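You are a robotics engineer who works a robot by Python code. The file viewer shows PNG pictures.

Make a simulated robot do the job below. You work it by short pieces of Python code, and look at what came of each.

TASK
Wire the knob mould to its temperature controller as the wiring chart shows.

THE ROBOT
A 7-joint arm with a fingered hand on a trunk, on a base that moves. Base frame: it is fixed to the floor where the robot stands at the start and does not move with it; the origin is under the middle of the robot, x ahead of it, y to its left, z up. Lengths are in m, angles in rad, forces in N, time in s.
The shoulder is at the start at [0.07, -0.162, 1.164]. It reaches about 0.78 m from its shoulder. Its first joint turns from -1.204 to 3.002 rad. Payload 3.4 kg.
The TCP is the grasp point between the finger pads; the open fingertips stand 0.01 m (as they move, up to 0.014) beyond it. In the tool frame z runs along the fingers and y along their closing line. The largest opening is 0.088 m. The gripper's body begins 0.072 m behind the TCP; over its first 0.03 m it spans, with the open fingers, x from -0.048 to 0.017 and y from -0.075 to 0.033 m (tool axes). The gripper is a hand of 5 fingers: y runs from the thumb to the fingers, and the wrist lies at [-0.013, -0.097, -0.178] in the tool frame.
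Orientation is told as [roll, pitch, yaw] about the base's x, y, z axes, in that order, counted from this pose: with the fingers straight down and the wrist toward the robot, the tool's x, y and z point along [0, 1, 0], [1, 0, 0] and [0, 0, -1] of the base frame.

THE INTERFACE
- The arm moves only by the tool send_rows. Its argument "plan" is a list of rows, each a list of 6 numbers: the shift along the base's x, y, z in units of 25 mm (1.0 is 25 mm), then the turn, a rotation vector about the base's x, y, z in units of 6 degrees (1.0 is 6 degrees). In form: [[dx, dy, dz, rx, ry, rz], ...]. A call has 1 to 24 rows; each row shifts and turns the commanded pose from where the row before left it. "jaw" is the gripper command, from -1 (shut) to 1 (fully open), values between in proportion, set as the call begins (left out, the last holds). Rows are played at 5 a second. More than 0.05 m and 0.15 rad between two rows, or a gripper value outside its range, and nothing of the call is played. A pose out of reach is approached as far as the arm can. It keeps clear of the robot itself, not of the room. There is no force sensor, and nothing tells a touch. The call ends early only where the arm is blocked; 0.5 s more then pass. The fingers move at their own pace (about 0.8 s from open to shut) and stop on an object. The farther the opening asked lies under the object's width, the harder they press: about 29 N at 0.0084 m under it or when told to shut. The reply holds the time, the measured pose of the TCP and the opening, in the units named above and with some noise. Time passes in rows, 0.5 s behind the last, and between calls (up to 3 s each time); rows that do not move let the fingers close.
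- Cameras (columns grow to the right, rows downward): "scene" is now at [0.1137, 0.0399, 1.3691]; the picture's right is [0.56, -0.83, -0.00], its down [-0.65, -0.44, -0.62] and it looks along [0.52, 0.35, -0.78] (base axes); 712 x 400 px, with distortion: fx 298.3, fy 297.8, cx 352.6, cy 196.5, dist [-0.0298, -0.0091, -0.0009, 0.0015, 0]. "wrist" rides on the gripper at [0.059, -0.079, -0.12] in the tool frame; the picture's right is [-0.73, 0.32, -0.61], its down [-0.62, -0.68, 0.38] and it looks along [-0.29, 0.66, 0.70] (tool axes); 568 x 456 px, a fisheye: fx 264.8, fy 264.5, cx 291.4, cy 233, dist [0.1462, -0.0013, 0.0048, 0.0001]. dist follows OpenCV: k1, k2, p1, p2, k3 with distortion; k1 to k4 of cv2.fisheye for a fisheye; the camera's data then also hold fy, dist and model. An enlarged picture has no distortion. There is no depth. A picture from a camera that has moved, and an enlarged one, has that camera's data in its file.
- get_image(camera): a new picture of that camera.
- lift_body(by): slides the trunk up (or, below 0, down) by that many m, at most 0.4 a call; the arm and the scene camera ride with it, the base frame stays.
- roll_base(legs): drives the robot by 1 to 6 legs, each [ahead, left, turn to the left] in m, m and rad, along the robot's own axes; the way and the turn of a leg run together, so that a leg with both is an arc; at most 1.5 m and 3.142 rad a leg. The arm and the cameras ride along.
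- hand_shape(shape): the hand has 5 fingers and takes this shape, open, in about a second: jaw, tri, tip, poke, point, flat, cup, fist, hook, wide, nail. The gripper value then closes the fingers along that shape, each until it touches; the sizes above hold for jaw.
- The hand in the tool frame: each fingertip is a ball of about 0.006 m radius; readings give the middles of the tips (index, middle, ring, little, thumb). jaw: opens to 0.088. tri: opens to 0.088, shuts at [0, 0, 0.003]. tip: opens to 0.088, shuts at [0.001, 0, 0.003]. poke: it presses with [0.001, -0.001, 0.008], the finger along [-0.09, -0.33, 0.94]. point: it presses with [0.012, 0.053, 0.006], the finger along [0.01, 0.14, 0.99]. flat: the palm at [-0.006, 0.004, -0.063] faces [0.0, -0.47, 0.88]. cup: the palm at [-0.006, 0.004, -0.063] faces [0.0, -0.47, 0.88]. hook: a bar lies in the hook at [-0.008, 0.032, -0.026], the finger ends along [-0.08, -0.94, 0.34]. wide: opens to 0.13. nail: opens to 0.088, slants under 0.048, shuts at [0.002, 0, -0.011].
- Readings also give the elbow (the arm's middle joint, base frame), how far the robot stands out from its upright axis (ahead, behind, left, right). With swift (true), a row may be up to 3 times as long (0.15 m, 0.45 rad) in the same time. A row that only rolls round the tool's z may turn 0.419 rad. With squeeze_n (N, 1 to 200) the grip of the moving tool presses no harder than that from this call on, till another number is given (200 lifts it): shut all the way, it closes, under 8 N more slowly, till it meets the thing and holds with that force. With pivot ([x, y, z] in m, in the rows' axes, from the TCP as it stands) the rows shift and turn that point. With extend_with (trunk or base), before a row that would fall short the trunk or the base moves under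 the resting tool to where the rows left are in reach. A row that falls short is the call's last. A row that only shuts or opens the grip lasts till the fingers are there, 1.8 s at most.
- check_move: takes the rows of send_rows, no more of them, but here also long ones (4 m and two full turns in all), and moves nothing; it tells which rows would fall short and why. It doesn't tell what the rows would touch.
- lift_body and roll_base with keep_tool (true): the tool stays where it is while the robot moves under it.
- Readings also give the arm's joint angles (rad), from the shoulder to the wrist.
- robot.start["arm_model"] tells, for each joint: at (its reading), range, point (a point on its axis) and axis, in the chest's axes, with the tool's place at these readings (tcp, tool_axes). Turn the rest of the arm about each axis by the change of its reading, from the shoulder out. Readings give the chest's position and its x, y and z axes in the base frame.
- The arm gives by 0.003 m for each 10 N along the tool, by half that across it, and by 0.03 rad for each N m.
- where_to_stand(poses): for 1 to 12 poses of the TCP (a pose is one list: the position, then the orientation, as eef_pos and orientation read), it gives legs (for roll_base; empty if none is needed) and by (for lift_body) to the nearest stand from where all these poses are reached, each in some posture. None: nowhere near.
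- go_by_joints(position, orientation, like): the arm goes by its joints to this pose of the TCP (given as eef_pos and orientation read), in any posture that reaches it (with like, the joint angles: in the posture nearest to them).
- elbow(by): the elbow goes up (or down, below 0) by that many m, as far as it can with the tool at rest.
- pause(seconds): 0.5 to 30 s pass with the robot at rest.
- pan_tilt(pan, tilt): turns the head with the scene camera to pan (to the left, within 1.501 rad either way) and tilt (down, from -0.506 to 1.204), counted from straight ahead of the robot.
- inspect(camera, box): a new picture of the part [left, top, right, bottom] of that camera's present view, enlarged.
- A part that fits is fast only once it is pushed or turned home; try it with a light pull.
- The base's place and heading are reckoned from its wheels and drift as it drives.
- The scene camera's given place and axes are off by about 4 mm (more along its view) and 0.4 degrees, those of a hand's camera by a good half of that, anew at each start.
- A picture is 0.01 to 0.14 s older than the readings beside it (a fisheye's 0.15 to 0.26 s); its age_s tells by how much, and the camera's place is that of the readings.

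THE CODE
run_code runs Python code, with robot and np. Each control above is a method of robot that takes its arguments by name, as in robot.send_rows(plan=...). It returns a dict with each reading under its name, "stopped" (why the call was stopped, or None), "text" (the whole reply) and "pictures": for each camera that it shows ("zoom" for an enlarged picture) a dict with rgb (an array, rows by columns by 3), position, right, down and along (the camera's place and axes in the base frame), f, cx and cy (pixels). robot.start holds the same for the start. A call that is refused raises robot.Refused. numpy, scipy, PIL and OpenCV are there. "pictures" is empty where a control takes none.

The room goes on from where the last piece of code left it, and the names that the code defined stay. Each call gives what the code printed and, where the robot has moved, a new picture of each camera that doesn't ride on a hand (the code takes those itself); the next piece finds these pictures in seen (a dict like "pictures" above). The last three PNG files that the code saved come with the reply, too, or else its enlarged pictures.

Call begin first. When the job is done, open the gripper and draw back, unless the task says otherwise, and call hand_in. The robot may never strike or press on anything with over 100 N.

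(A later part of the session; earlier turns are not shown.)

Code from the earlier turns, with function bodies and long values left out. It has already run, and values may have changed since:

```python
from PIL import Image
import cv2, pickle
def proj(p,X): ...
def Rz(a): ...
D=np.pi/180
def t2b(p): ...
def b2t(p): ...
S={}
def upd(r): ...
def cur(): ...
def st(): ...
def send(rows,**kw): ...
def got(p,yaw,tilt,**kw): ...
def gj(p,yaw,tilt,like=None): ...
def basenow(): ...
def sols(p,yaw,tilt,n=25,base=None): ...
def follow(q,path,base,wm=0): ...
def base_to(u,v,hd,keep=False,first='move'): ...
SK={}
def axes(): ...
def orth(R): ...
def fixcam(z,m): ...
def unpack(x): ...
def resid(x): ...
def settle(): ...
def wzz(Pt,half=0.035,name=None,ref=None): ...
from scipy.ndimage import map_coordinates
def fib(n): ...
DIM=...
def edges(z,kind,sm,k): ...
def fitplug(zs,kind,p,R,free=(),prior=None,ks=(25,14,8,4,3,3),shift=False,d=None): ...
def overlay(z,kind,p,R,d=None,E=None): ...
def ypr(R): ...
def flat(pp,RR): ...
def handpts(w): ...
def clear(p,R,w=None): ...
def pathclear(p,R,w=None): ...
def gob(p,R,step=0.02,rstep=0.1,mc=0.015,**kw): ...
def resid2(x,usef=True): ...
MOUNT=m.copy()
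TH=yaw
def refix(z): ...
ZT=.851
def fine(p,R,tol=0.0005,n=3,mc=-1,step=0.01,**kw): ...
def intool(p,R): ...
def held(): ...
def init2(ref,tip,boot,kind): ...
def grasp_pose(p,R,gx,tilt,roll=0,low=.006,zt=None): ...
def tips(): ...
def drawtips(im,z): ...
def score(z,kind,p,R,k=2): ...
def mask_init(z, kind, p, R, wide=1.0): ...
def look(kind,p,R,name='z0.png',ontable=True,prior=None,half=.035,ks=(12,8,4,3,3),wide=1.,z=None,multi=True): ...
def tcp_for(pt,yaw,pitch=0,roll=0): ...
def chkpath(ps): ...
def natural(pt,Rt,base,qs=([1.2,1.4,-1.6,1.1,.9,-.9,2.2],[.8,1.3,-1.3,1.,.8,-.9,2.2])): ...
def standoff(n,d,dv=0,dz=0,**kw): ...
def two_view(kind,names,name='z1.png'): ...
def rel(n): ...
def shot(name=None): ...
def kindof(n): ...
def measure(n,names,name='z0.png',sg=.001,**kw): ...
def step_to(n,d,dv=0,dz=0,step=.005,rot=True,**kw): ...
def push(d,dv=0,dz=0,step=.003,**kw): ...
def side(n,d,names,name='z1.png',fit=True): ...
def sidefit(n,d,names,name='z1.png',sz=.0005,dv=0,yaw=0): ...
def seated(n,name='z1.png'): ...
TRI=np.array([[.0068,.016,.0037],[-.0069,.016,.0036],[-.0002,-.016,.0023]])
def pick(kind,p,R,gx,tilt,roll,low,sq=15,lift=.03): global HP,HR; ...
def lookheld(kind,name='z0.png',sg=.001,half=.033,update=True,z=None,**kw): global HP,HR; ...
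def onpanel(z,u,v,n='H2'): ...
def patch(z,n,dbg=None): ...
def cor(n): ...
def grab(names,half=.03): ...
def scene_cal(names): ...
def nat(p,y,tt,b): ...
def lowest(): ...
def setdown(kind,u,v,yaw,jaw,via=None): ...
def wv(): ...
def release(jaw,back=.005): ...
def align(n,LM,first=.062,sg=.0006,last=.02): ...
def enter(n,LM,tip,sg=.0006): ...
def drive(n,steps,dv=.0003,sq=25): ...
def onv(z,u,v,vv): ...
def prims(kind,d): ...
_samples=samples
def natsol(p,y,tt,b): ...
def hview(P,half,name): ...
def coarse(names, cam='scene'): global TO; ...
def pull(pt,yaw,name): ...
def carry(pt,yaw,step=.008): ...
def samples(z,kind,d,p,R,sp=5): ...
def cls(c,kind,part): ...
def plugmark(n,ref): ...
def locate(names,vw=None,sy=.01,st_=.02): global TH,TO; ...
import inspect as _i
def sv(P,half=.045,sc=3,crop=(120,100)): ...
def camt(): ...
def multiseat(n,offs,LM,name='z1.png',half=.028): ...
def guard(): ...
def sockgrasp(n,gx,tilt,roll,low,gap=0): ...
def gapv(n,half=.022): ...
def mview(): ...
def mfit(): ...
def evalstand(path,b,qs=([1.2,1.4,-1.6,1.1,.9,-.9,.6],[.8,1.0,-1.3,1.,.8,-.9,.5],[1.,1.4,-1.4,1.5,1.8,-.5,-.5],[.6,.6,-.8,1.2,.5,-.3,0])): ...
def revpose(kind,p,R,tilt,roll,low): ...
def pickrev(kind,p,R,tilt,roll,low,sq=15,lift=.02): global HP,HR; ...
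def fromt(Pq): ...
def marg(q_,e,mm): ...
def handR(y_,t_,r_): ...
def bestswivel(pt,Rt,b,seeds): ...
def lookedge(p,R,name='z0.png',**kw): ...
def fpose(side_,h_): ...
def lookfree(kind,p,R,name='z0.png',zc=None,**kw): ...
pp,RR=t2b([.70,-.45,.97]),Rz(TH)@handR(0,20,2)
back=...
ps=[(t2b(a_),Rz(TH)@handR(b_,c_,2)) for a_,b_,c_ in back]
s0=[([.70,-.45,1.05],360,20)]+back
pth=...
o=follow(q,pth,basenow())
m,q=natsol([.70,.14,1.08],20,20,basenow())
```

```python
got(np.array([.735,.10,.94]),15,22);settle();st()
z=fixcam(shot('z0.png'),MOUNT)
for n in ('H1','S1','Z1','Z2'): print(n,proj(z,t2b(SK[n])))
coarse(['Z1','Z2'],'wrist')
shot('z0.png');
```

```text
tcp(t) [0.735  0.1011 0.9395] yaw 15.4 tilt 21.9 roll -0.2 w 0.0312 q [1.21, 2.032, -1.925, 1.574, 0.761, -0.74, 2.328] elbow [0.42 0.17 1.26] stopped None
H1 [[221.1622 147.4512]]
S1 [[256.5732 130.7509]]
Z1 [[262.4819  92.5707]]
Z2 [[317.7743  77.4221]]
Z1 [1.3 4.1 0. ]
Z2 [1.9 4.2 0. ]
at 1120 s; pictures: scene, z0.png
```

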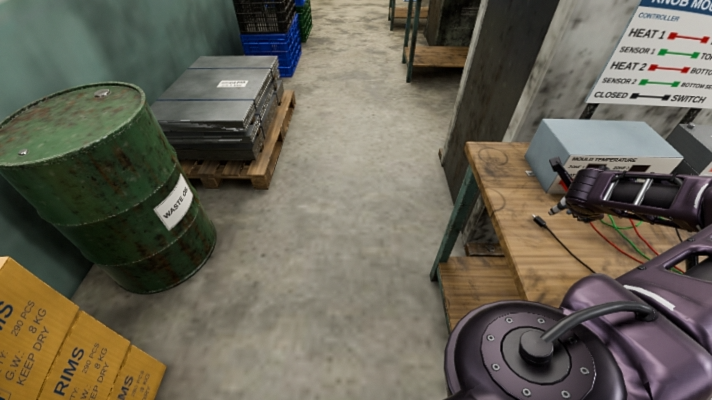

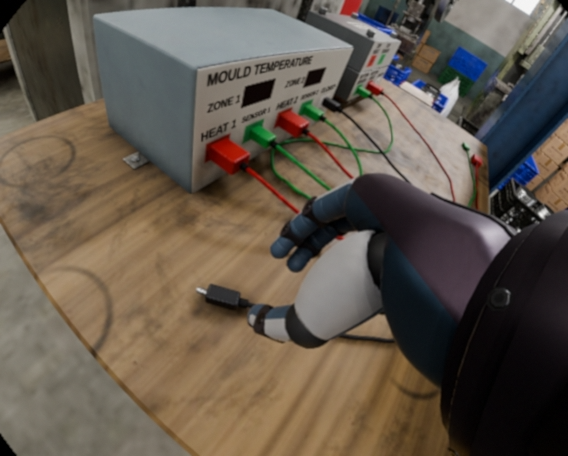

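```python
locate(['Z1','Z2','*H1','*S1'],sy=.02);INHAND=False
ref=fixcam(shot(),MOUNT);pk,Rk=init2(ref,(196,290),(251,304),'k');pk,Rk,_=look('k',pk,Rk,'z0.png',wide=1.5)
TRI[:,1]=[.011,.011,-.011]
gp,gR=grasp_pose(pk,Rk,.016,23,4,.0056)
if chkpath([(gp+[0,0,.03],gR),(gp,gR)]):
    gob(gp+[0,0,.03],gR,mc=.01,step=.012);settle();st();pk,Rk,_=look('k',pk,Rk,'z1.png')
```

```text
located ['Z1', 'Z2'] ['*H1', '*S1'] shift mm [ 0.66 -0.92 -0.46] yaw 0.21 rms 0.35
len 0.04809520430407636 [0.7909 0.1075 0.8587] [28.  0.  0.]
plug [0.7827 0.1026 0.858 ] [25.8  0.5  0.1] [114] 0.38 [ 0.26  0.17  0.67 19.81 24.51 10.21]
tip heights [10.8  5.6  7.9]
every row is in reach

tcp(t) [0.7664 0.094  0.8926] yaw 25.5 tilt 23.1 roll 4.3 w 0.0312 q [1.339, 1.88, -2.208, 1.363, 0.489, -0.504, 2.503] elbow [0.46 0.18 1.23] stopped None
plug [0.7814 0.1021 0.8588] [26.1  0.1  0.3] [80] 0.34 [ 0.39  0.26  0.81 22.84 28.71 16.39]
at 1122 s; pictures: scene, z0.png, z1.png
```

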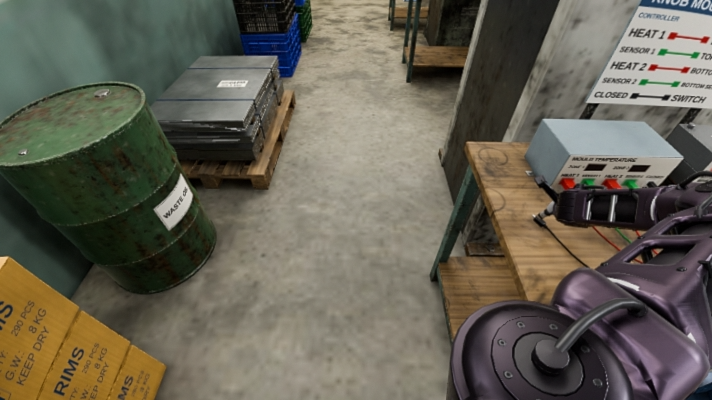

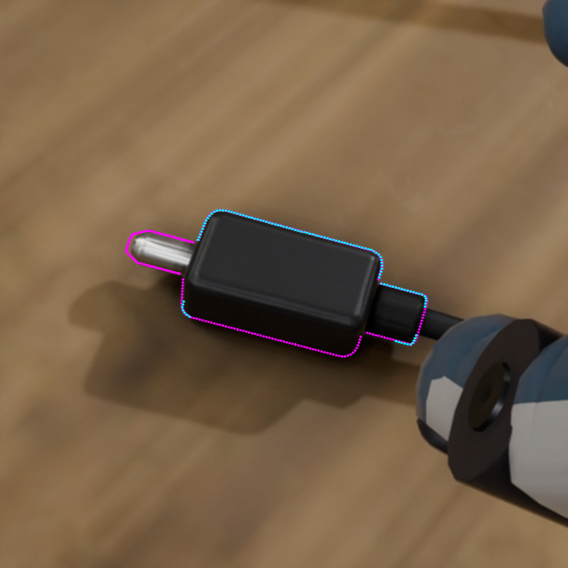

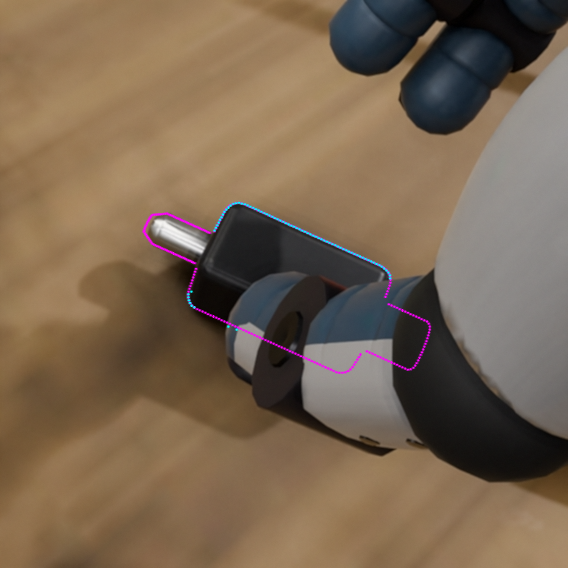

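```python
DIM['k']['pw']=DIM['k']['pt']=.0042
gp,gR=grasp_pose(pk,Rk,.0155,24,4,.0056)
gob(gp+[0,0,.014],gR,mc=.002,step=.008);settle();pk,Rk,_=look('k',pk,Rk,'z0.png')
gp,gR=grasp_pose(pk,Rk,.0155,24,4,.0054)
gob(gp,gR,mc=-1,step=.005);settle();st()
send([[0]*6]*2,jaw=-1,squeeze_n=17);settle();print(S['width'],np.array(S['fingertips'])[[0,1,4]].ravel())
INHAND=True
pk,Rk,_=look('k',pk,Rk,'z1.png');HP,HR=intool(pk,Rk);print('grip in plug',(HR.T@(tips()-HP)*1000).round(1))
pc,Rc=cur();gob(pc+[0,0,.03],Rc,mc=-1,step=.008);settle();shot();lookheld('k','z2.png');print(S['width'])
```

```text
tip heights [11.1  5.6  8. ]
plug [0.7811 0.1022 0.8592] [26.1 -0.   0.2] [91] 0.33 [ 0.32  0.25  0.61 24.12 27.93 17.38]
tip heights [10.9  5.4  7.8]
tcp(t) [0.7651 0.0965 0.8622] yaw 26.2 tilt 23.8 roll 4.2 w 0.0308 q [1.489, 1.805, -2.468, 1.267, 0.342, -0.438, 2.719] elbow [0.47 0.19 1.21] stopped None
0.0117 [ 0.0072  0.0124  0.0026 -0.0067  0.0117  0.0029  0.0005 -0.0088  0.0027]
plug [0.7835 0.1003 0.8579] [24.5  0.   0.3] [71] 0.59 [ 0.37  0.26  0.6  24.79 28.6  19.98]
grip in plug [-16.   -0.6   1.8]
plug [0.7829 0.1003 0.8854] [24.9  1.7  1.5] [98] 0.56 [ 0.33  0.27  0.59 34.45 59.63 25.47]
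 slip mm [-0.61  0.47 -0.19] deg(plug axes) [0.9 1.6 0.4] grip in plug [-15.7   0.1   1.3]
0.0111
at 1129 s; pictures: scene, z0.png, z1.png, z2.png
```

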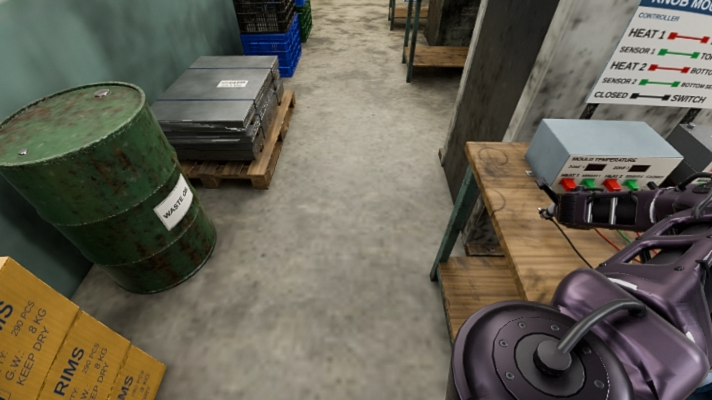

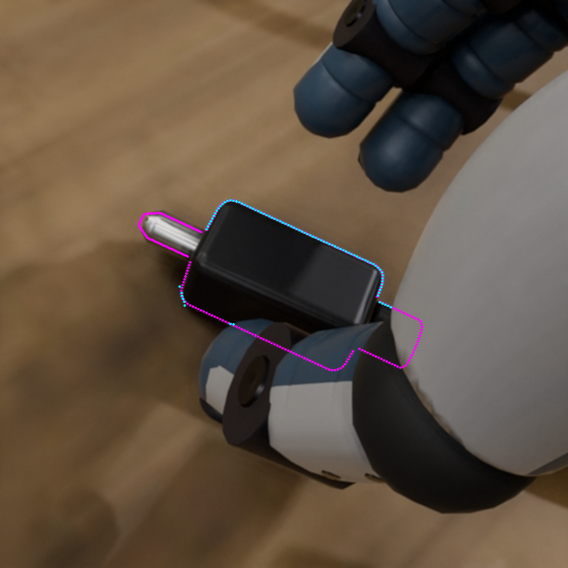

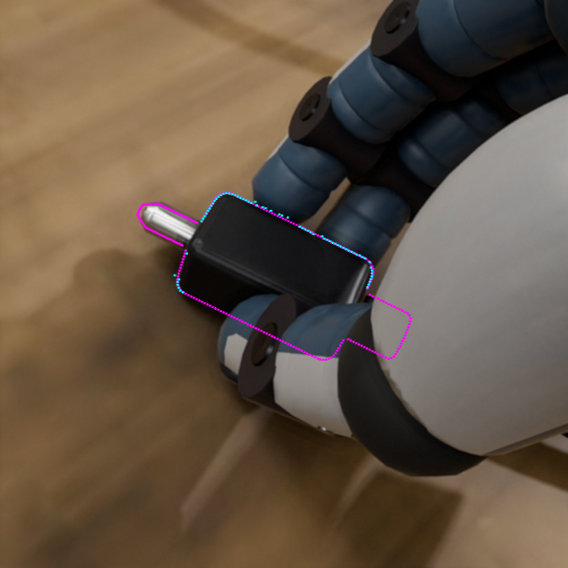

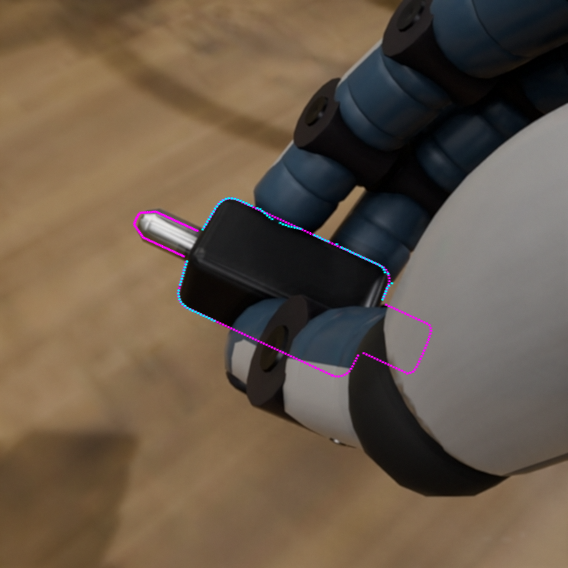

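```python
carry([.73,.11,.95],55,step=.01)
upd(robot.lift_body(by=.125));settle();st();print(basenow())
def plugat(): 
    p,R=held();print('plug at',b2t(p),ypr(R),'w',S['width'])
carry([.69,.10,1.075],85,step=.01)
base_to(.2,.28,40,keep=True);settle();st();plugat()
upd(robot.pan_tilt(pan=-.95,tilt=.85))
shot('z0.png');lookheld('k','z1.png',sg=.002);
```

```text
every row is in reach

tcp(t) [0.7164 0.0961 0.9547] yaw 55.9 tilt 25.5 roll 5.3 w 0.01 q [1.248, 2.171, -2.07, 1.442, 0.211, 0.052, 2.281] elbow [0.38 0.15 1.26] stopped None
tcp(t) [0.7167 0.0975 1.0796] yaw 55.9 tilt 25.5 roll 5.3 w 0.0118 q [1.244, 2.171, -2.065, 1.445, 0.176, 0.051, 2.318] elbow [0.38 0.15 1.39] stopped None
(np.float64(0.15416612760594453), np.float64(0.5249323110956758), np.float64(0.7249110727266046), np.float64(1.3528938129498398))
every row is in reach

tcp(t) [0.6887 0.0847 1.0785] yaw 85.8 tilt 25.5 roll 5.8 w 0.0099 q [1.459, 2.108, -2.227, 0.97, 0.047, 0.796, 2.039] elbow [0.39 0.15 1.35] stopped None
base [0.1986 0.2783] 39.8 None
tcp(t) [0.6875 0.0854 1.0791] yaw 86.2 tilt 25.5 roll 5.8 w 0.0108 q [1.293, 2.218, -2.049, 2.19, 0.012, -0.258, 2.068] elbow [ 0.4  -0.11  1.39] stopped None
plug at [0.6908 0.1021 1.0756] [85.1 -0.2 -0.2] w 0.0108
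plug [0.6931 0.1032 1.0757] [84.7 -3.4 -0.8] [83] 0.47 [ 0.45  0.23  0.66 45.75 53.92 24.91]
 slip mm [ 0.68 -0.11 -0.45] deg(plug axes) [-0.6 -3.3 -0.3] grip in plug [-16.1  -0.1   1.8]
at 1147 s; pictures: scene, z0.png, z1.png
```

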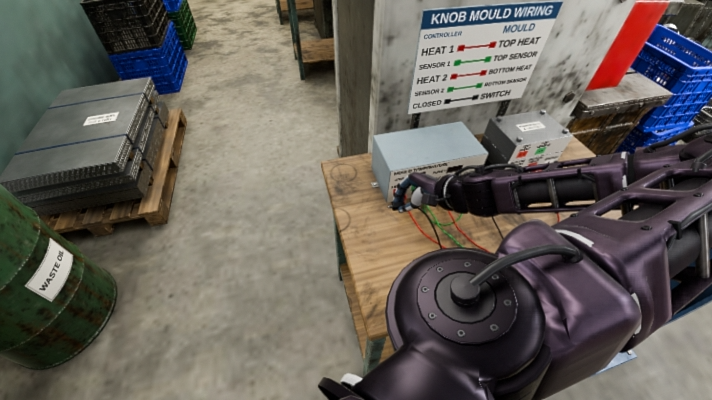

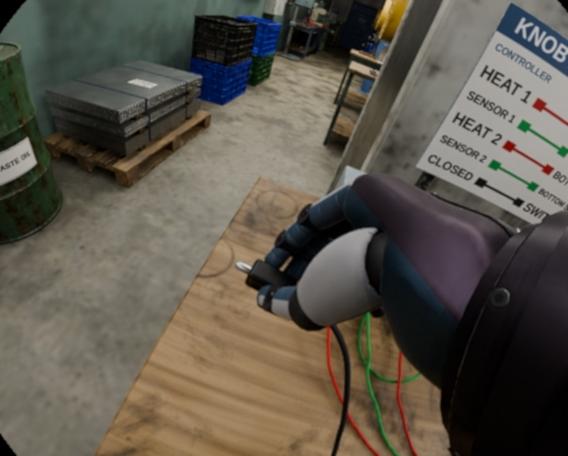

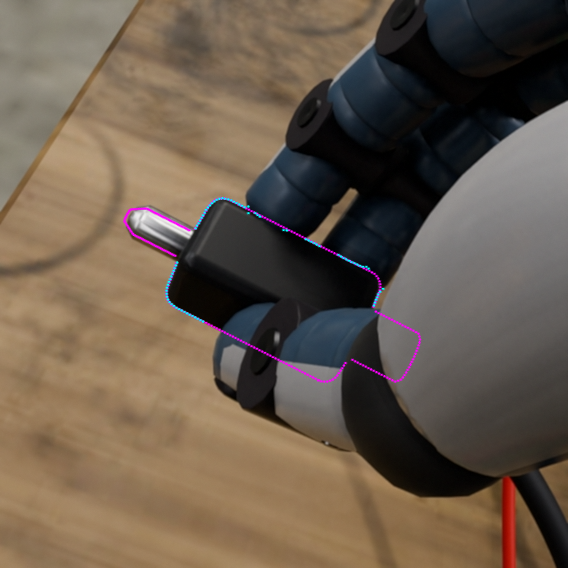

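```python
ok=carry([.65,.03,1.075],130,step=.01) and carry([.62,.0,1.075],165,step=.01)
base_to(.213,.13,60,keep=True);settle();st();plugat()
rest=[([.62,-.03,1.075],200),([.63,-.05,1.075],235),([.65,-.06,1.075],270),([.69,-.06,1.075],315),([.73,-.06,1.075],359)]
chkpath([tcp_for(a_,b_) for a_,b_ in rest]);shot('z0.png');
```

```text
every row is in reach

tcp(t) [0.6584 0.0149 1.0791] yaw 131.6 tilt 22.3 roll 4.9 w 0.0108 q [1.197, 2.149, -1.977, 1.642, -0.218, 0.78, 1.766] elbow [ 0.42 -0.1   1.4 ] stopped None
every row is in reach

tcp(t) [ 0.6376 -0.0058  1.0785] yaw 166.9 tilt 22.1 roll 4.8 w 0.0108 q [1.223, 1.97, -1.967, 1.356, -0.41, 1.297, 1.461] elbow [ 0.48 -0.09  1.38] stopped None
base [0.218  0.1339] 60.2 None
tcp(t) [ 0.6365 -0.0067  1.0789] yaw 167.3 tilt 21.7 roll 4.9 w 0.0124 q [1.203, 2.344, -2.066, 1.808, -0.372, 0.941, 1.557] elbow [ 0.5  -0.17  1.41] stopped None
plug at [ 0.6204 -0.0009  1.0749] [165.4   0.4  -0. ] w 0.0124
every row is in reach
at 1164 s; pictures: scene, z0.png
```

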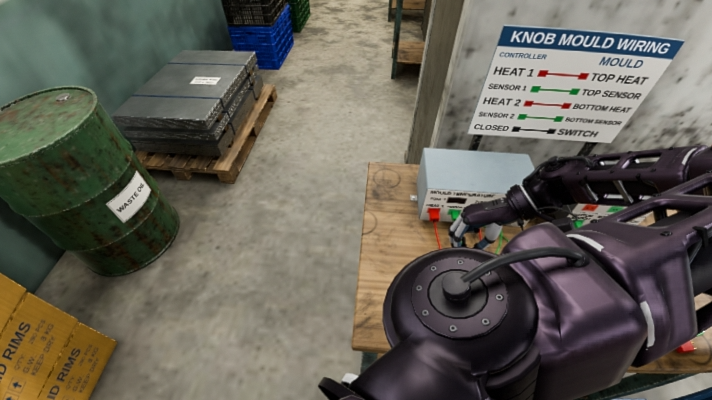

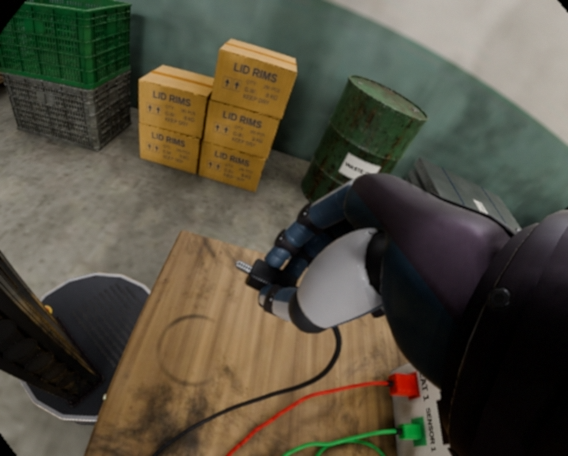

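```python
carry([.62,-.03,1.075],200,step=.01)
u_,v_,h_,_=basenow();base_to(.213,v_-.15,60);settle();plugat()
pv=b2t(held()[0])[1];carry([.63,pv-.02,1.075],235,step=.01);a=shot()['rgb']
u_,v_,h_,_=basenow();base_to(.213,v_-.15,60);settle();plugat()
pv=b2t(held()[0])[1];carry([.65,pv-.01,1.075],270,step=.01);b=shot()['rgb']
Image.fromarray(np.hstack([a,b])).save('z0.png')
```

```text
every row is in reach

tcp(t) [ 0.6377 -0.0242  1.0796] yaw -158.1 tilt 22.2 roll 4.8 w 0.0123 q [1.058, 2.129, -1.953, 1.653, -0.506, 1.264, 1.258] elbow [ 0.57 -0.14  1.42] stopped None
base [ 0.2158 -0.0278] 60.1 None
plug at [ 0.6164 -0.1847  1.0762] [-159.9   -0.1    0.1] w 0.0114
every row is in reach

tcp(t) [ 0.6417 -0.191   1.0782] yaw -123.3 tilt 21.9 roll 5.0 w 0.0113 q [0.414, 1.969, -1.52, 1.651, -0.572, 1.309, 0.845] elbow [ 0.62 -0.22  1.44] stopped None
base [ 0.2105 -0.1713] 60.1 None
plug at [ 0.6289 -0.353   1.0735] [-125.1    0.2   -0.2] w 0.0109
every row is in reach

tcp(t) [ 0.65   -0.3448  1.0806] yaw -88.4 tilt 22.1 roll 4.9 w 0.0107 q [-0.065, 2.009, -1.089, 1.817, -0.862, 1.234, 0.651] elbow [ 0.65 -0.32  1.46] stopped None
at 1183 s; pictures: scene, z0.png
```

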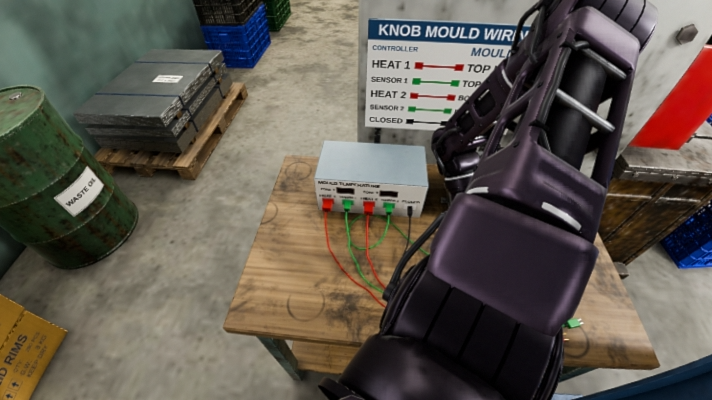

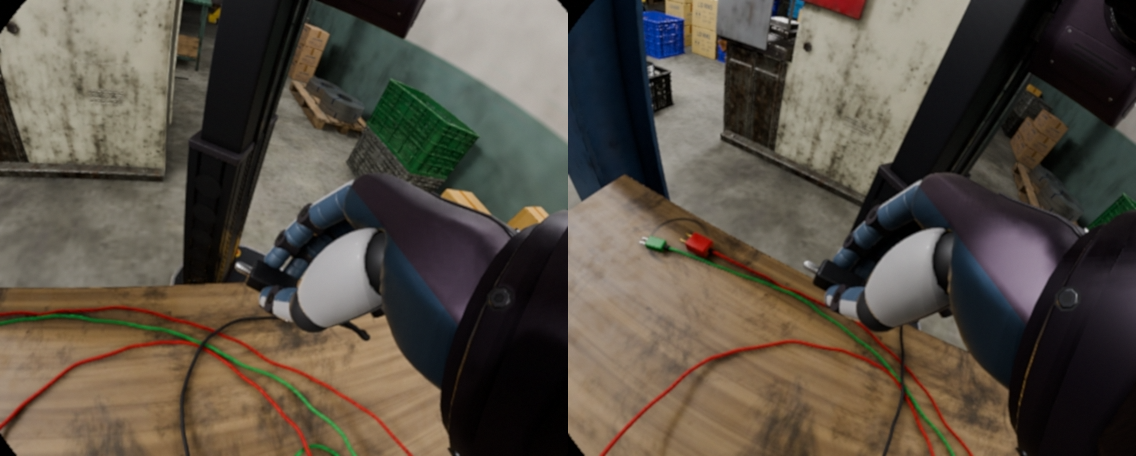

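```python
u_,v_,h_,_=basenow();base_to(.213,-.30,60);settle();plugat()
carry([.68,-.51,1.075],315,step=.01);a=shot()['rgb']
carry([.72,-.54,1.075],359,step=.01);b=shot()['rgb']
Image.fromarray(np.hstack([a,b])).save('z0.png');upd(robot.pan_tilt(pan=-1.0,tilt=.95));lookheld('k','z1.png',sg=.002);
```

```text
base [ 0.2144 -0.3052] 60.5 None
plug at [ 0.6535 -0.4903  1.0762] [-90.2   0.   -0.1] w 0.0091
every row is in reach

tcp(t) [ 0.6674 -0.4971  1.0782] yaw -43.2 tilt 21.9 roll 4.7 w 0.0104 q [-0.194, 2.087, -1.035, 2.157, -1.541, 1.084, 0.632] elbow [ 0.65 -0.43  1.48] stopped None
every row is in reach

tcp(t) [ 0.7044 -0.5375  1.0767] yaw 1.0 tilt 22.2 roll 4.6 w 0.0105 q [-0.206, 2.126, -1.361, 2.311, -2.546, 0.953, 0.731] elbow [ 0.65 -0.43  1.49] stopped None
plug [ 0.7225 -0.5399  1.0734] [-0.1 -3.3  2.1] [79] 0.53 [ 0.26  0.5   0.77 66.13 58.72 24.36]
 slip mm [ 0.65 -0.05 -0.43] deg(plug axes) [ 1.9 -3.3  0.7] grip in plug [-16.5   0.5   2.2]
at 1197 s; pictures: scene, z0.png, z1.png
```

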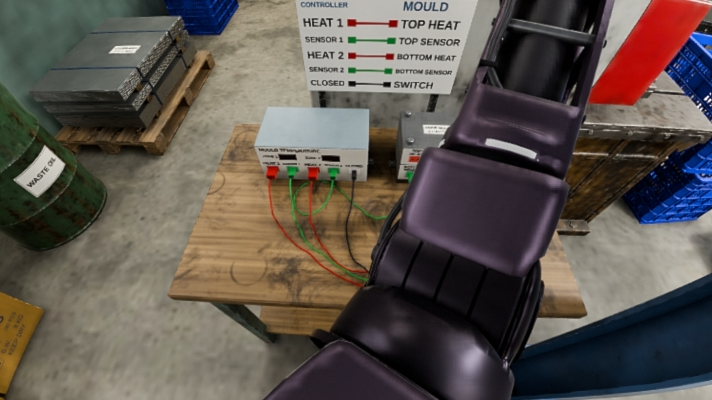

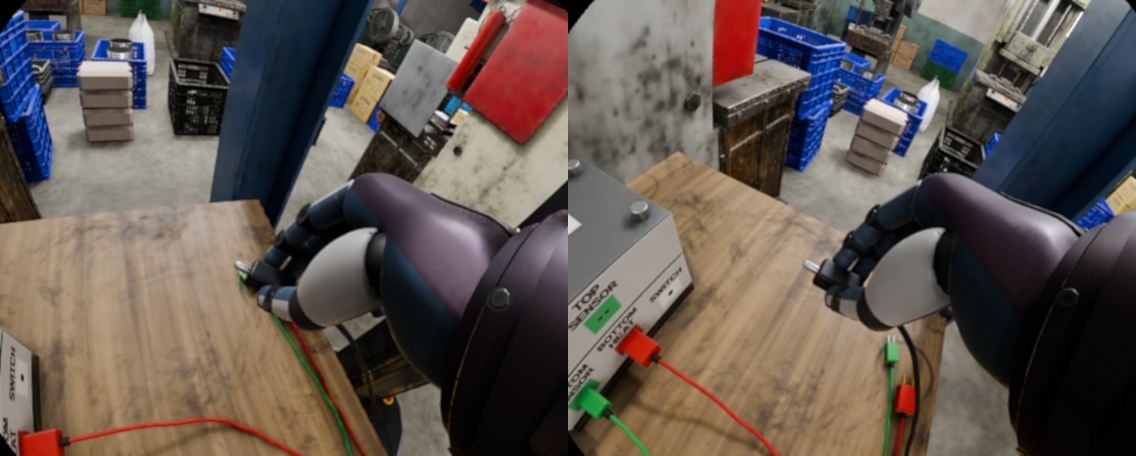

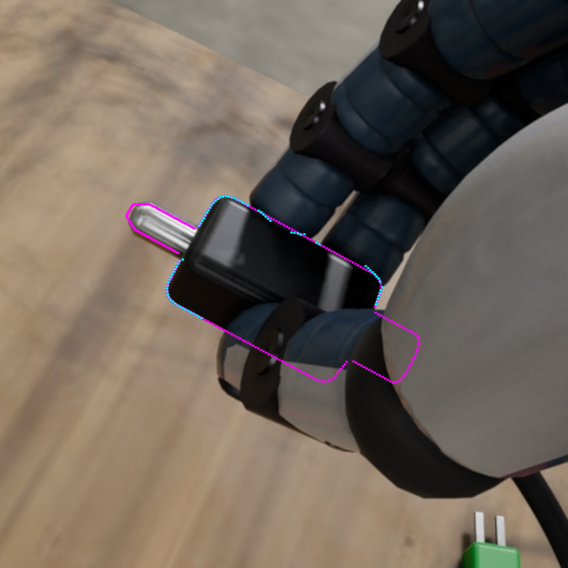

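```python
carry([.785,-.5424,1.075],0,step=.01)
upd(robot.lift_body(by=-.13));settle();plugat()
coarse(['TS'],'wrist');locate(['TS','SW','TH'],sy=.02)
carry([.80,-.5424,.90],0,step=.008);locate(['TS','SW','*BH'],sy=.02);lookheld('k','z1.png',sg=.001);st();shot('z0.png');print(clear(*standoff('SW',-.006)));chkpath([standoff('SW',-.008)])
```

```text
every row is in reach

tcp(t) [ 0.7679 -0.5384  1.08  ] yaw 1.2 tilt 18.7 roll 6.6 w 0.0105 q [-0.333, 2.155, -1.194, 2.061, -2.232, 0.777, 0.407] elbow [ 0.66 -0.41  1.49] stopped None
plug at [ 0.7866 -0.5406  0.9464] [-0.2 -0.1  0. ] w 0.0105
TS [2.2 6.  0. ]
located ['SW'] [] shift mm [-0.41  2.    1.31] yaw 0.41 rms 0.71
every row is in reach

tcp(t) [ 0.7821 -0.5423  0.904 ] yaw 1.3 tilt 18.8 roll 6.5 w 0.0105 q [-0.379, 1.993, -1.087, 1.923, -2.224, 0.85, 0.36] elbow [ 0.66 -0.43  1.32] stopped None
located ['SW'] ['*BH'] shift mm [ 1.5  -0.65 -1.44] yaw -2.09 rms 4.95
plug [ 0.7979 -0.5453  0.9012] [2.5 1.4 1.3] [87] 0.49 [ 0.2   0.47  0.66 69.13 58.42 28.11]
 slip mm [-0.43 -0.11  0.44] deg(plug axes) [1.2 1.6 0.5] grip in plug [-16.3   0.7   2.3]
tcp(t) [ 0.7807 -0.5442  0.9059] yaw 3.4 tilt 18.8 roll 6.5 w 0.0105 q [-0.379, 1.993, -1.087, 1.923, -2.224, 0.85, 0.36] elbow [ 0.66 -0.44  1.32] stopped None
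{'ctl': (0.1238, 36), 'mould': (-0.0084, 37), 'table': (0.0371, 1), 'chart': (0.1743, 37), 'wall': (0.2643, 37), 'pillar': (0.3347, 15), 'post': (0.3489, 37)}
every row is in reach
at 1205 s; pictures: scene, z1.png, z0.png
```

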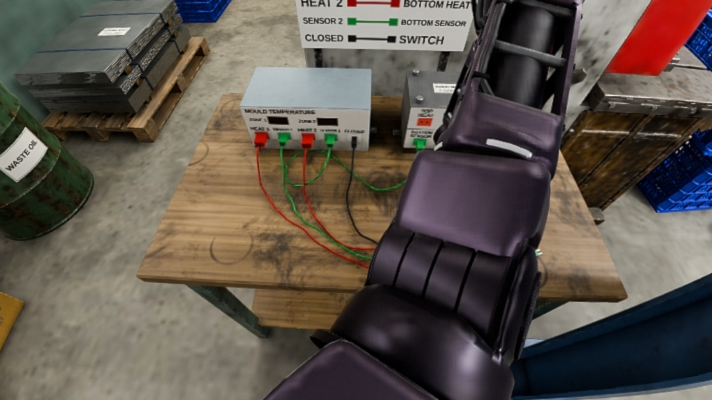

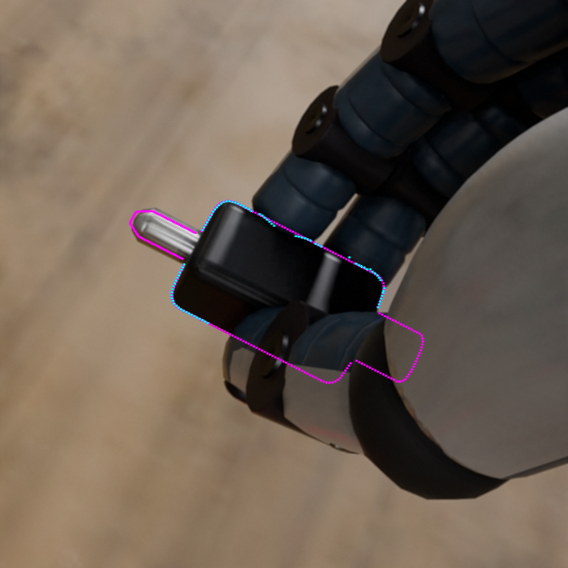

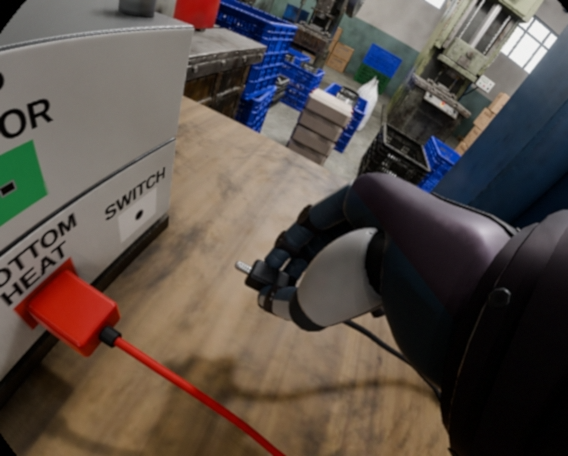

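```python
cb_=t2b(SK['SW']);TH=TH+2.09*D;TO=cb_-Rz(TH)@SK['SW']
pc,Rc=cur();U_,V_,Z_=axes();gob(pc-U_*.03+V_*.03+Z_*.03,Rc,step=.008);settle()
locate(['TS','SW','TH'],sy=.03);locate(['TS','SW','TH','*BH','*BS'],sy=.02)
z=fixcam(shot('z0.png'),MOUNT)
for n in ('TS','SW','TH'): print(n,proj(z,t2b(SK[n])))
print(proj(z,t2b([.8777,-.5763,1.0])),proj(z,t2b([.8777,-.5763,.99])))
```

```text
located ['TS', 'SW'] [] shift mm [-1.43 -0.18  1.67] yaw -0.02 rms 0.79
located ['TS', 'SW'] ['*BH'] shift mm [ 0.07 -0.03 -0.1 ] yaw -0.09 rms 7.09
TS [[ 40.8136 180.8021]]
SW [[136.3097 202.278 ]]
TH [[-97.4038 275.9112]]
[[176.0726  61.5186]] [[173.9177  76.0182]]
at 1207 s; pictures: scene, z0.png
```

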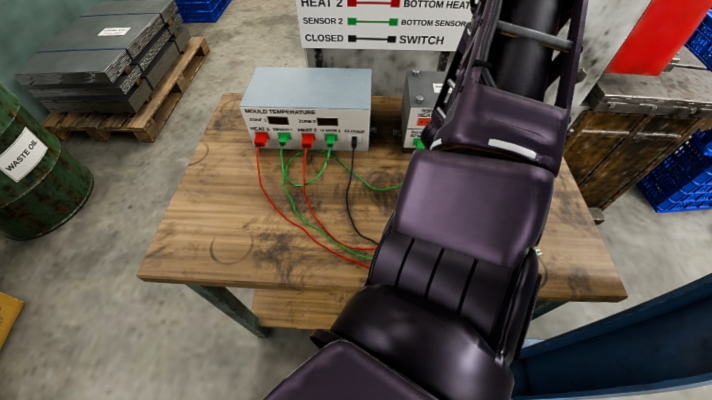

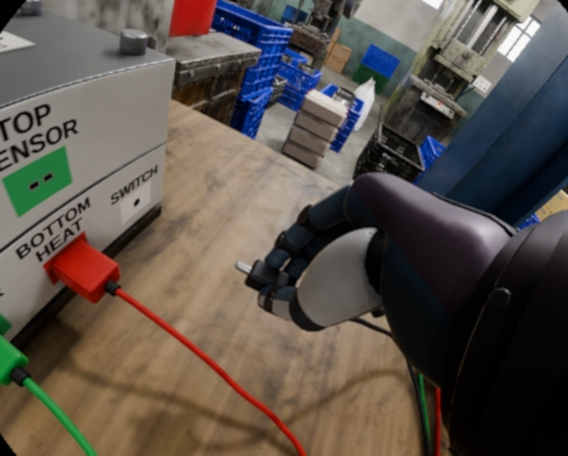

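```python
locate(['TS','SW'],sy=.02);seated('BH')
```

```text
located ['TS', 'SW'] [] shift mm [-0.31  0.21  0.35] yaw 0.18 rms 0.96
BH face [ 0.56  0.07 -0.1 ] [ 0.1 -0.5 -0.3] [111] 0.34 [ 0.23  0.11  0.34 18.46 14.75  6.53]
at 1207 s; pictures: z1.png
```

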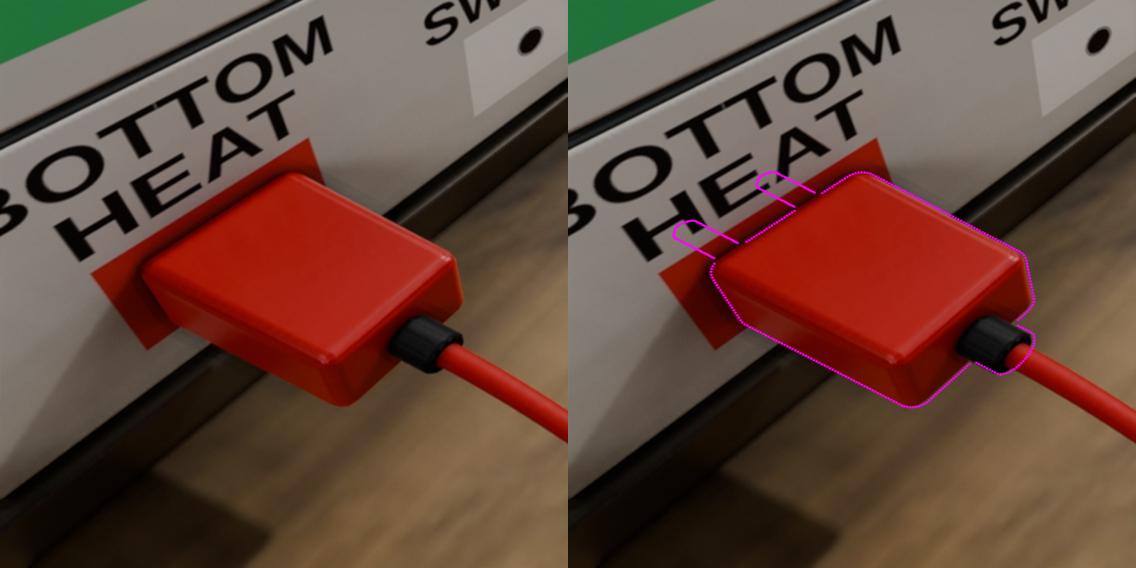

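```python
src=_i.getsource(plugmark).replace('ks=(25,14,8,4,3)','ks=(12,8,4,3,3)');exec(src)
pp,RR=standoff('SW',.075,dz=.005);gob(pp,RR,step=.008);settle()
base_to(.208,-.14,45,keep=True);upd(robot.pan_tilt(pan=-1.1,tilt=.65));settle();st()
chkpath([standoff('SW',-.008)])
coarse(['TS'],'wrist');locate(['TS','SW'],sy=.02);hview(b2t(held()[0]),.1,'z0.png');
```

```text
base [ 0.207  -0.1374] 45.3 None
tcp(t) [ 0.7887 -0.5371  0.9031] yaw 1.0 tilt 20.0 roll 7.6 w 0.0105 q [-0.442, 1.915, -1.007, 1.599, -2.321, 0.689, 0.112] elbow [ 0.62 -0.38  1.3 ] stopped None
every row is in reach

TS [0.6 2.8 0. ]
located ['SW'] [] shift mm [0.74 0.29 0.15] yaw 0.07 rms 0.75
at 1217 s; pictures: scene, z0.png
```

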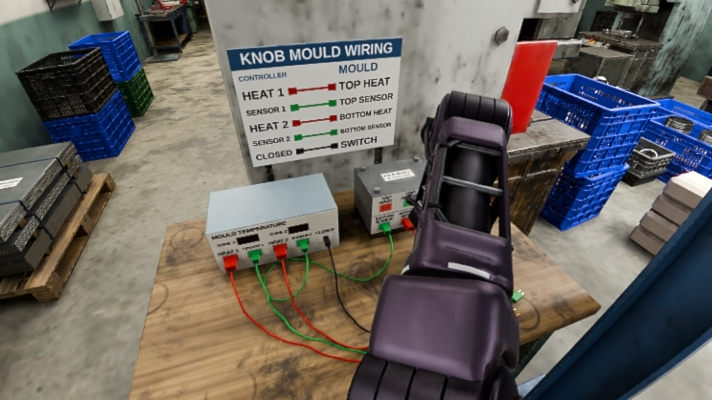

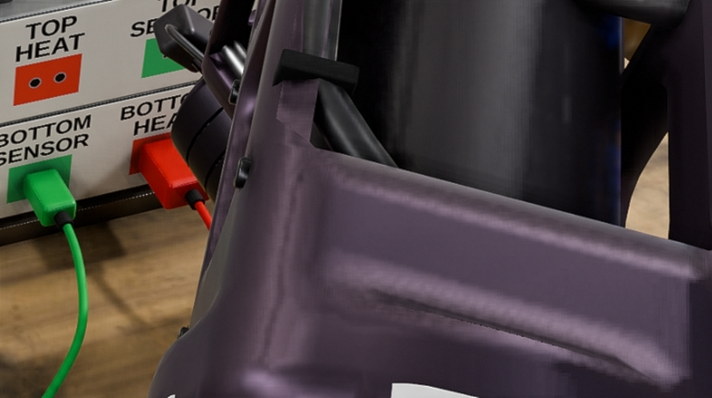

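```python
upd(robot.elbow(by=-.09));settle();st();hview(b2t(held()[0]),.1,'z0.png');
```

```text
tcp(t) [ 0.787  -0.5404  0.9031] yaw 1.0 tilt 20.0 roll 7.4 w 0.0103 q [1.323, 1.958, -2.014, 1.648, -2.466, 1.166, -0.538] elbow [ 0.51 -0.48  1.21] stopped None
at 1221 s; pictures: scene, z0.png
```

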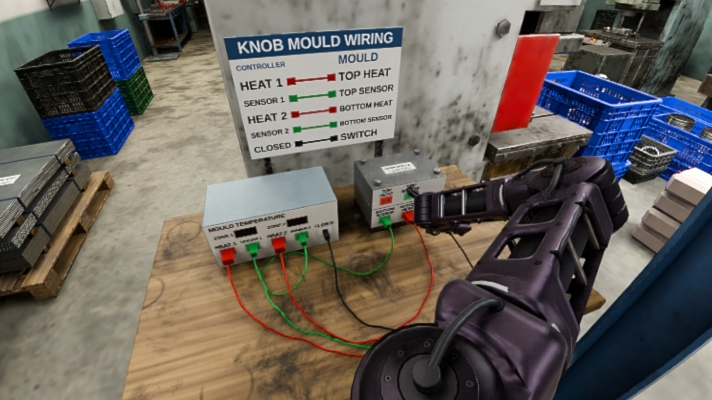

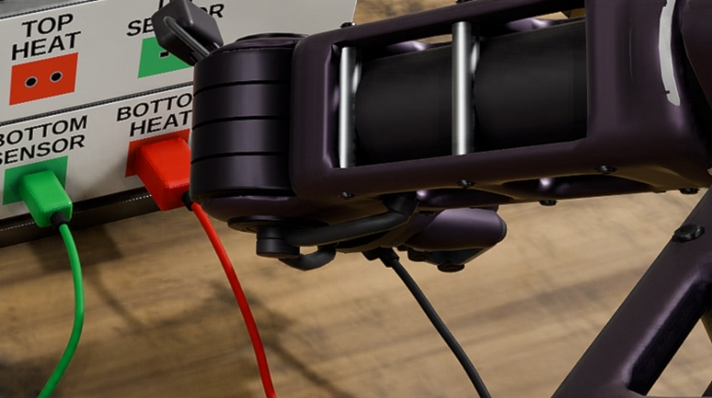

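```python
pp,RR=tcp_for([.765,-.53,.895],-12,pitch=16)
print(clear(pp,RR))
if chkpath([(pp,RR)]): gob(pp,RR,step=.008,rstep=.05);settle();st();hview(b2t(held()[0]),.1,'z0.png');
```

```text
{'ctl': (0.1395, 37), 'mould': (0.0321, 37), 'table': (0.0414, 1), 'chart': (0.2333, 37), 'wall': (0.3233, 37), 'pillar': (0.3085, 13), 'post': (0.3823, 37)}
every row is in reach

tcp(t) [ 0.7504 -0.5234  0.9043] yaw -9.1 tilt 4.3 roll 7.2 w 0.0105 q [1.058, 1.852, -1.777, 1.58, -2.075, 1.374, -0.648] elbow [ 0.55 -0.46  1.23] stopped None
at 1223 s; pictures: scene, z0.png
```

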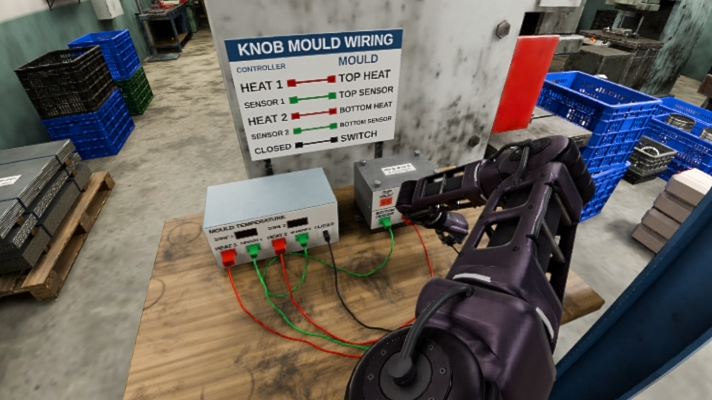

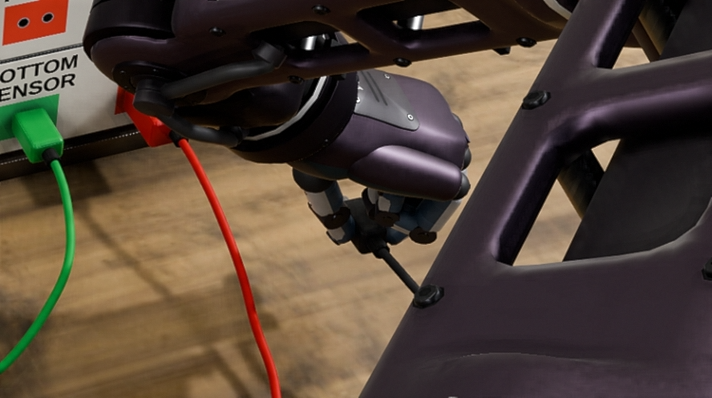

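```python
gob(*tcp_for([.775,-.56,.89],0),step=.008,rstep=.05);settle();locate(['TS','SW'],sy=.005)
gob(*tcp_for([.775,-.56,.868],0),step=.006,rstep=.05,mc=.003);settle();shot();lookheld('k',None,sg=.001)
pp,RR=tcp_for([.775,-.56,ZT+.00675+.0012],0)
f_=np.array(S['fingertips'])[[0,1,4]];print('finger gap',(pp+f_@RR.T)[:,2]-.006-ZT)
send([[0]*6],jaw=-1,squeeze_n=7)
gob(pp,RR,step=.004,mc=-1);settle();st();a=wv()
send([[0]*6]*3,jaw=-.62);settle();b=wv();print(S['width'])
shot();pk,Rk=held();pk,Rk,_=look('k',pk,Rk,'z0.png')
Image.fromarray(np.hstack([a,b])).save('z1.png')
```

```text
located ['SW'] [] shift mm [ 0.59 -0.22 -1.  ] yaw -0.14 rms 1.07
plug [ 0.7754 -0.5596  0.8675] [-0.4 -0.3  3.3] [73] 0.65 [ 0.26  0.5   0.7  90.5  69.49 36.44]
 slip mm [ 0.59  0.08 -0.18] deg(plug axes) [ 3.1 -0.4 -0.8] grip in plug [-16.6   1.2   1.9]
finger gap [0.0081 0.0032 0.003 ]
tcp(t) [ 0.7562 -0.5579  0.864 ] yaw 1.3 tilt 19.8 roll 11.2 w 0.0112 q [0.935, 1.785, -2.07, 1.595, -2.55, 0.995, -0.106] elbow [ 0.55 -0.45  1.24] stopped None
0.0157
plug [ 0.7738 -0.5581  0.858 ] [ 8.9 -0.6 -0. ] [39] 0.61 [ 0.51  0.8   0.99 29.03 27.86 27.11]
at 1232 s; pictures: scene, z0.png, z1.png
```

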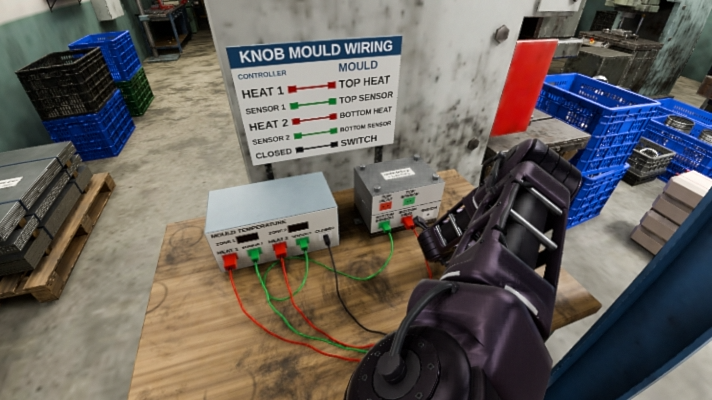

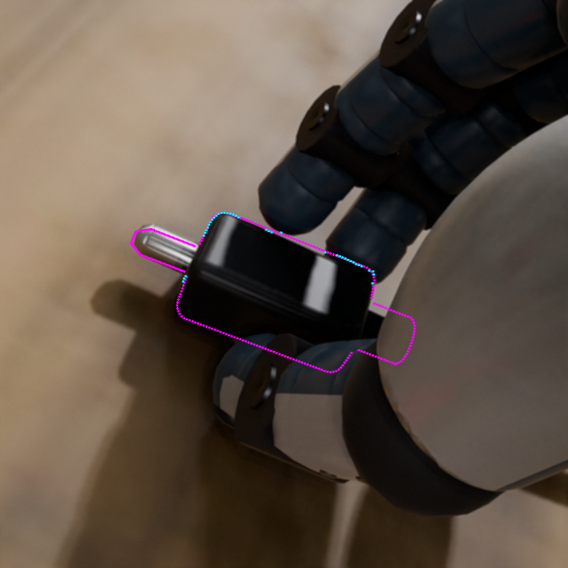

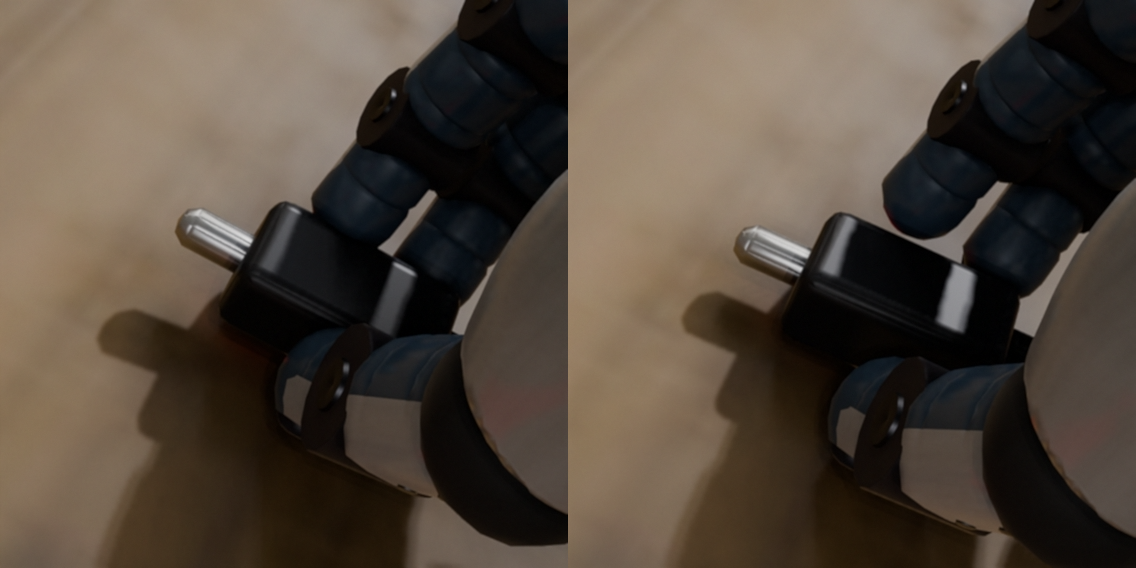

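```python
z=wzz(b2t(pk-.011*Rk[:,0]),.028)
f=cv2.GaussianBlur(z['rgb'].astype(np.float32),(0,0),1.2);g=(f[...,0]-f[...,2])/(f[...,0]+f[...,2]+8)
Image.fromarray(np.hstack([(255*(f/255)**.5).astype(np.uint8),np.repeat(np.clip(g*400+60,0,255).astype(np.uint8)[...,None],3,2)])).save('z0.png')
```

```text
at 1232 s; pictures: z0.png
```

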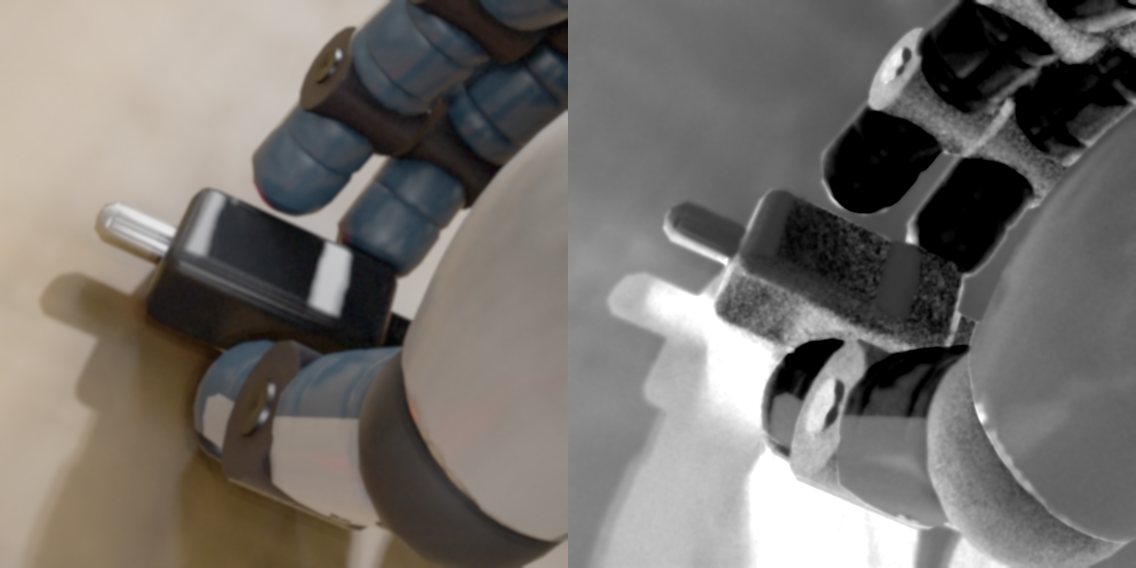

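```python
if '_edges0' not in globals(): _edges0=edges;_samplesk0=samples
def edges(z,kind,sm,k):
    if kind!='k': return _edges0(z,kind,sm,k)
    if 'lg' not in z: z['lg']=np.log(cv2.GaussianBlur(z['rgb'].astype(np.float32),(0,0),1.0)+4)
    im=z['lg'];ts=np.arange(-k-3,k+3.01,.5);out=[]
    if not sm: return out
    Q=np.array([s[4] for s in sm]);N=np.array([s[5] for s in sm]);X=Q[:,None]+ts[None,:,None]*N[:,None]
    Cc=np.stack([map_coordinates(im[...,c],[X[...,1],X[...,0]],order=1,mode='nearest') for c in range(3)],-1)
    for s,c in zip(sm,Cc):
        dc=np.gradient(c,axis=0)
        if s[6]=='pin': g=(dc[:,0]-dc[:,2])*3+.3*np.abs(dc.mean(1));thr=.02
        else:
            lin=np.exp(c).mean(1);g=np.gradient(np.sqrt(lin))/6;thr=.012
        j=np.arange(6,len(ts)-6);good=j[(g[j]>=g[j-1])&(g[j]>=g[j+1])&(g[j]>thr)]
        if s[6]!='pin': good=good[(c[good+6,2]<c[good+6,0]-.03)] if len(good) else good
        if not len(good): continue
        b=good[np.argmax(g[good]/(1+(ts[good]/k)**2))];den=g[b-1]-2*g[b]+g[b+1]
        out.append((s,s[4]+s[5]*(ts[b]+(.25*(g[b-1]-g[b+1])/den if den<-1e-6 else 0))))
    return out
def samples(z,kind,d,p,R,sp=5):
    if kind!='k' or sp==3: return _samples(z,kind,d,p,R,sp)
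    s=_samples(z,kind,d,p,R,3.01);PR_=prims(kind,d);o=[]
    for x in s:
        Q=PR_[x[0]][1];q=Q[x[1]]*(1-x[3])+Q[x[2]]*x[3]
        if x[6]=='pin':
            if .001<q[0]<.008 and USEPIN: o.append(x)
            continue
        if INHAND and (x[6]=='boot' or (q[1]>-.002 and q[0]<-.007)): continue
        o.append(x)
    return o
USEPIN=True
prior=lambda pp,RR: np.r_[RR[2,0]/.01,RR[2,1]/.01,((pp-RR[:,0]*.014)[2]-ZT-.00675-.0005)/.0005]
p2,R2,d2,inf=fitplug([z],'k',pk,Rk,free=('pw',),prior=prior,ks=(10,6,4,3,3));print(b2t(p2),ypr(R2),inf['n'],inf['rms'],inf['sd'],d2['pw'])
zz=dict(z);zz['rgb']=(255*(z['rgb']/255)**.5).astype(np.uint8)
Image.fromarray(cv2.resize(overlay(zz,'k',p2,R2,d2,inf['E'][0])[130:400,60:460],None,fx=3,fy=3)).save('z0.png')
```

```text
[ 0.7741 -0.5593  0.8573] [2.6 0.  0. ] [163] 0.72 [0.15 0.28 0.35 9.77 9.55 9.15 0.07] 0.004031801312653968
at 1232 s; pictures: z0.png
```

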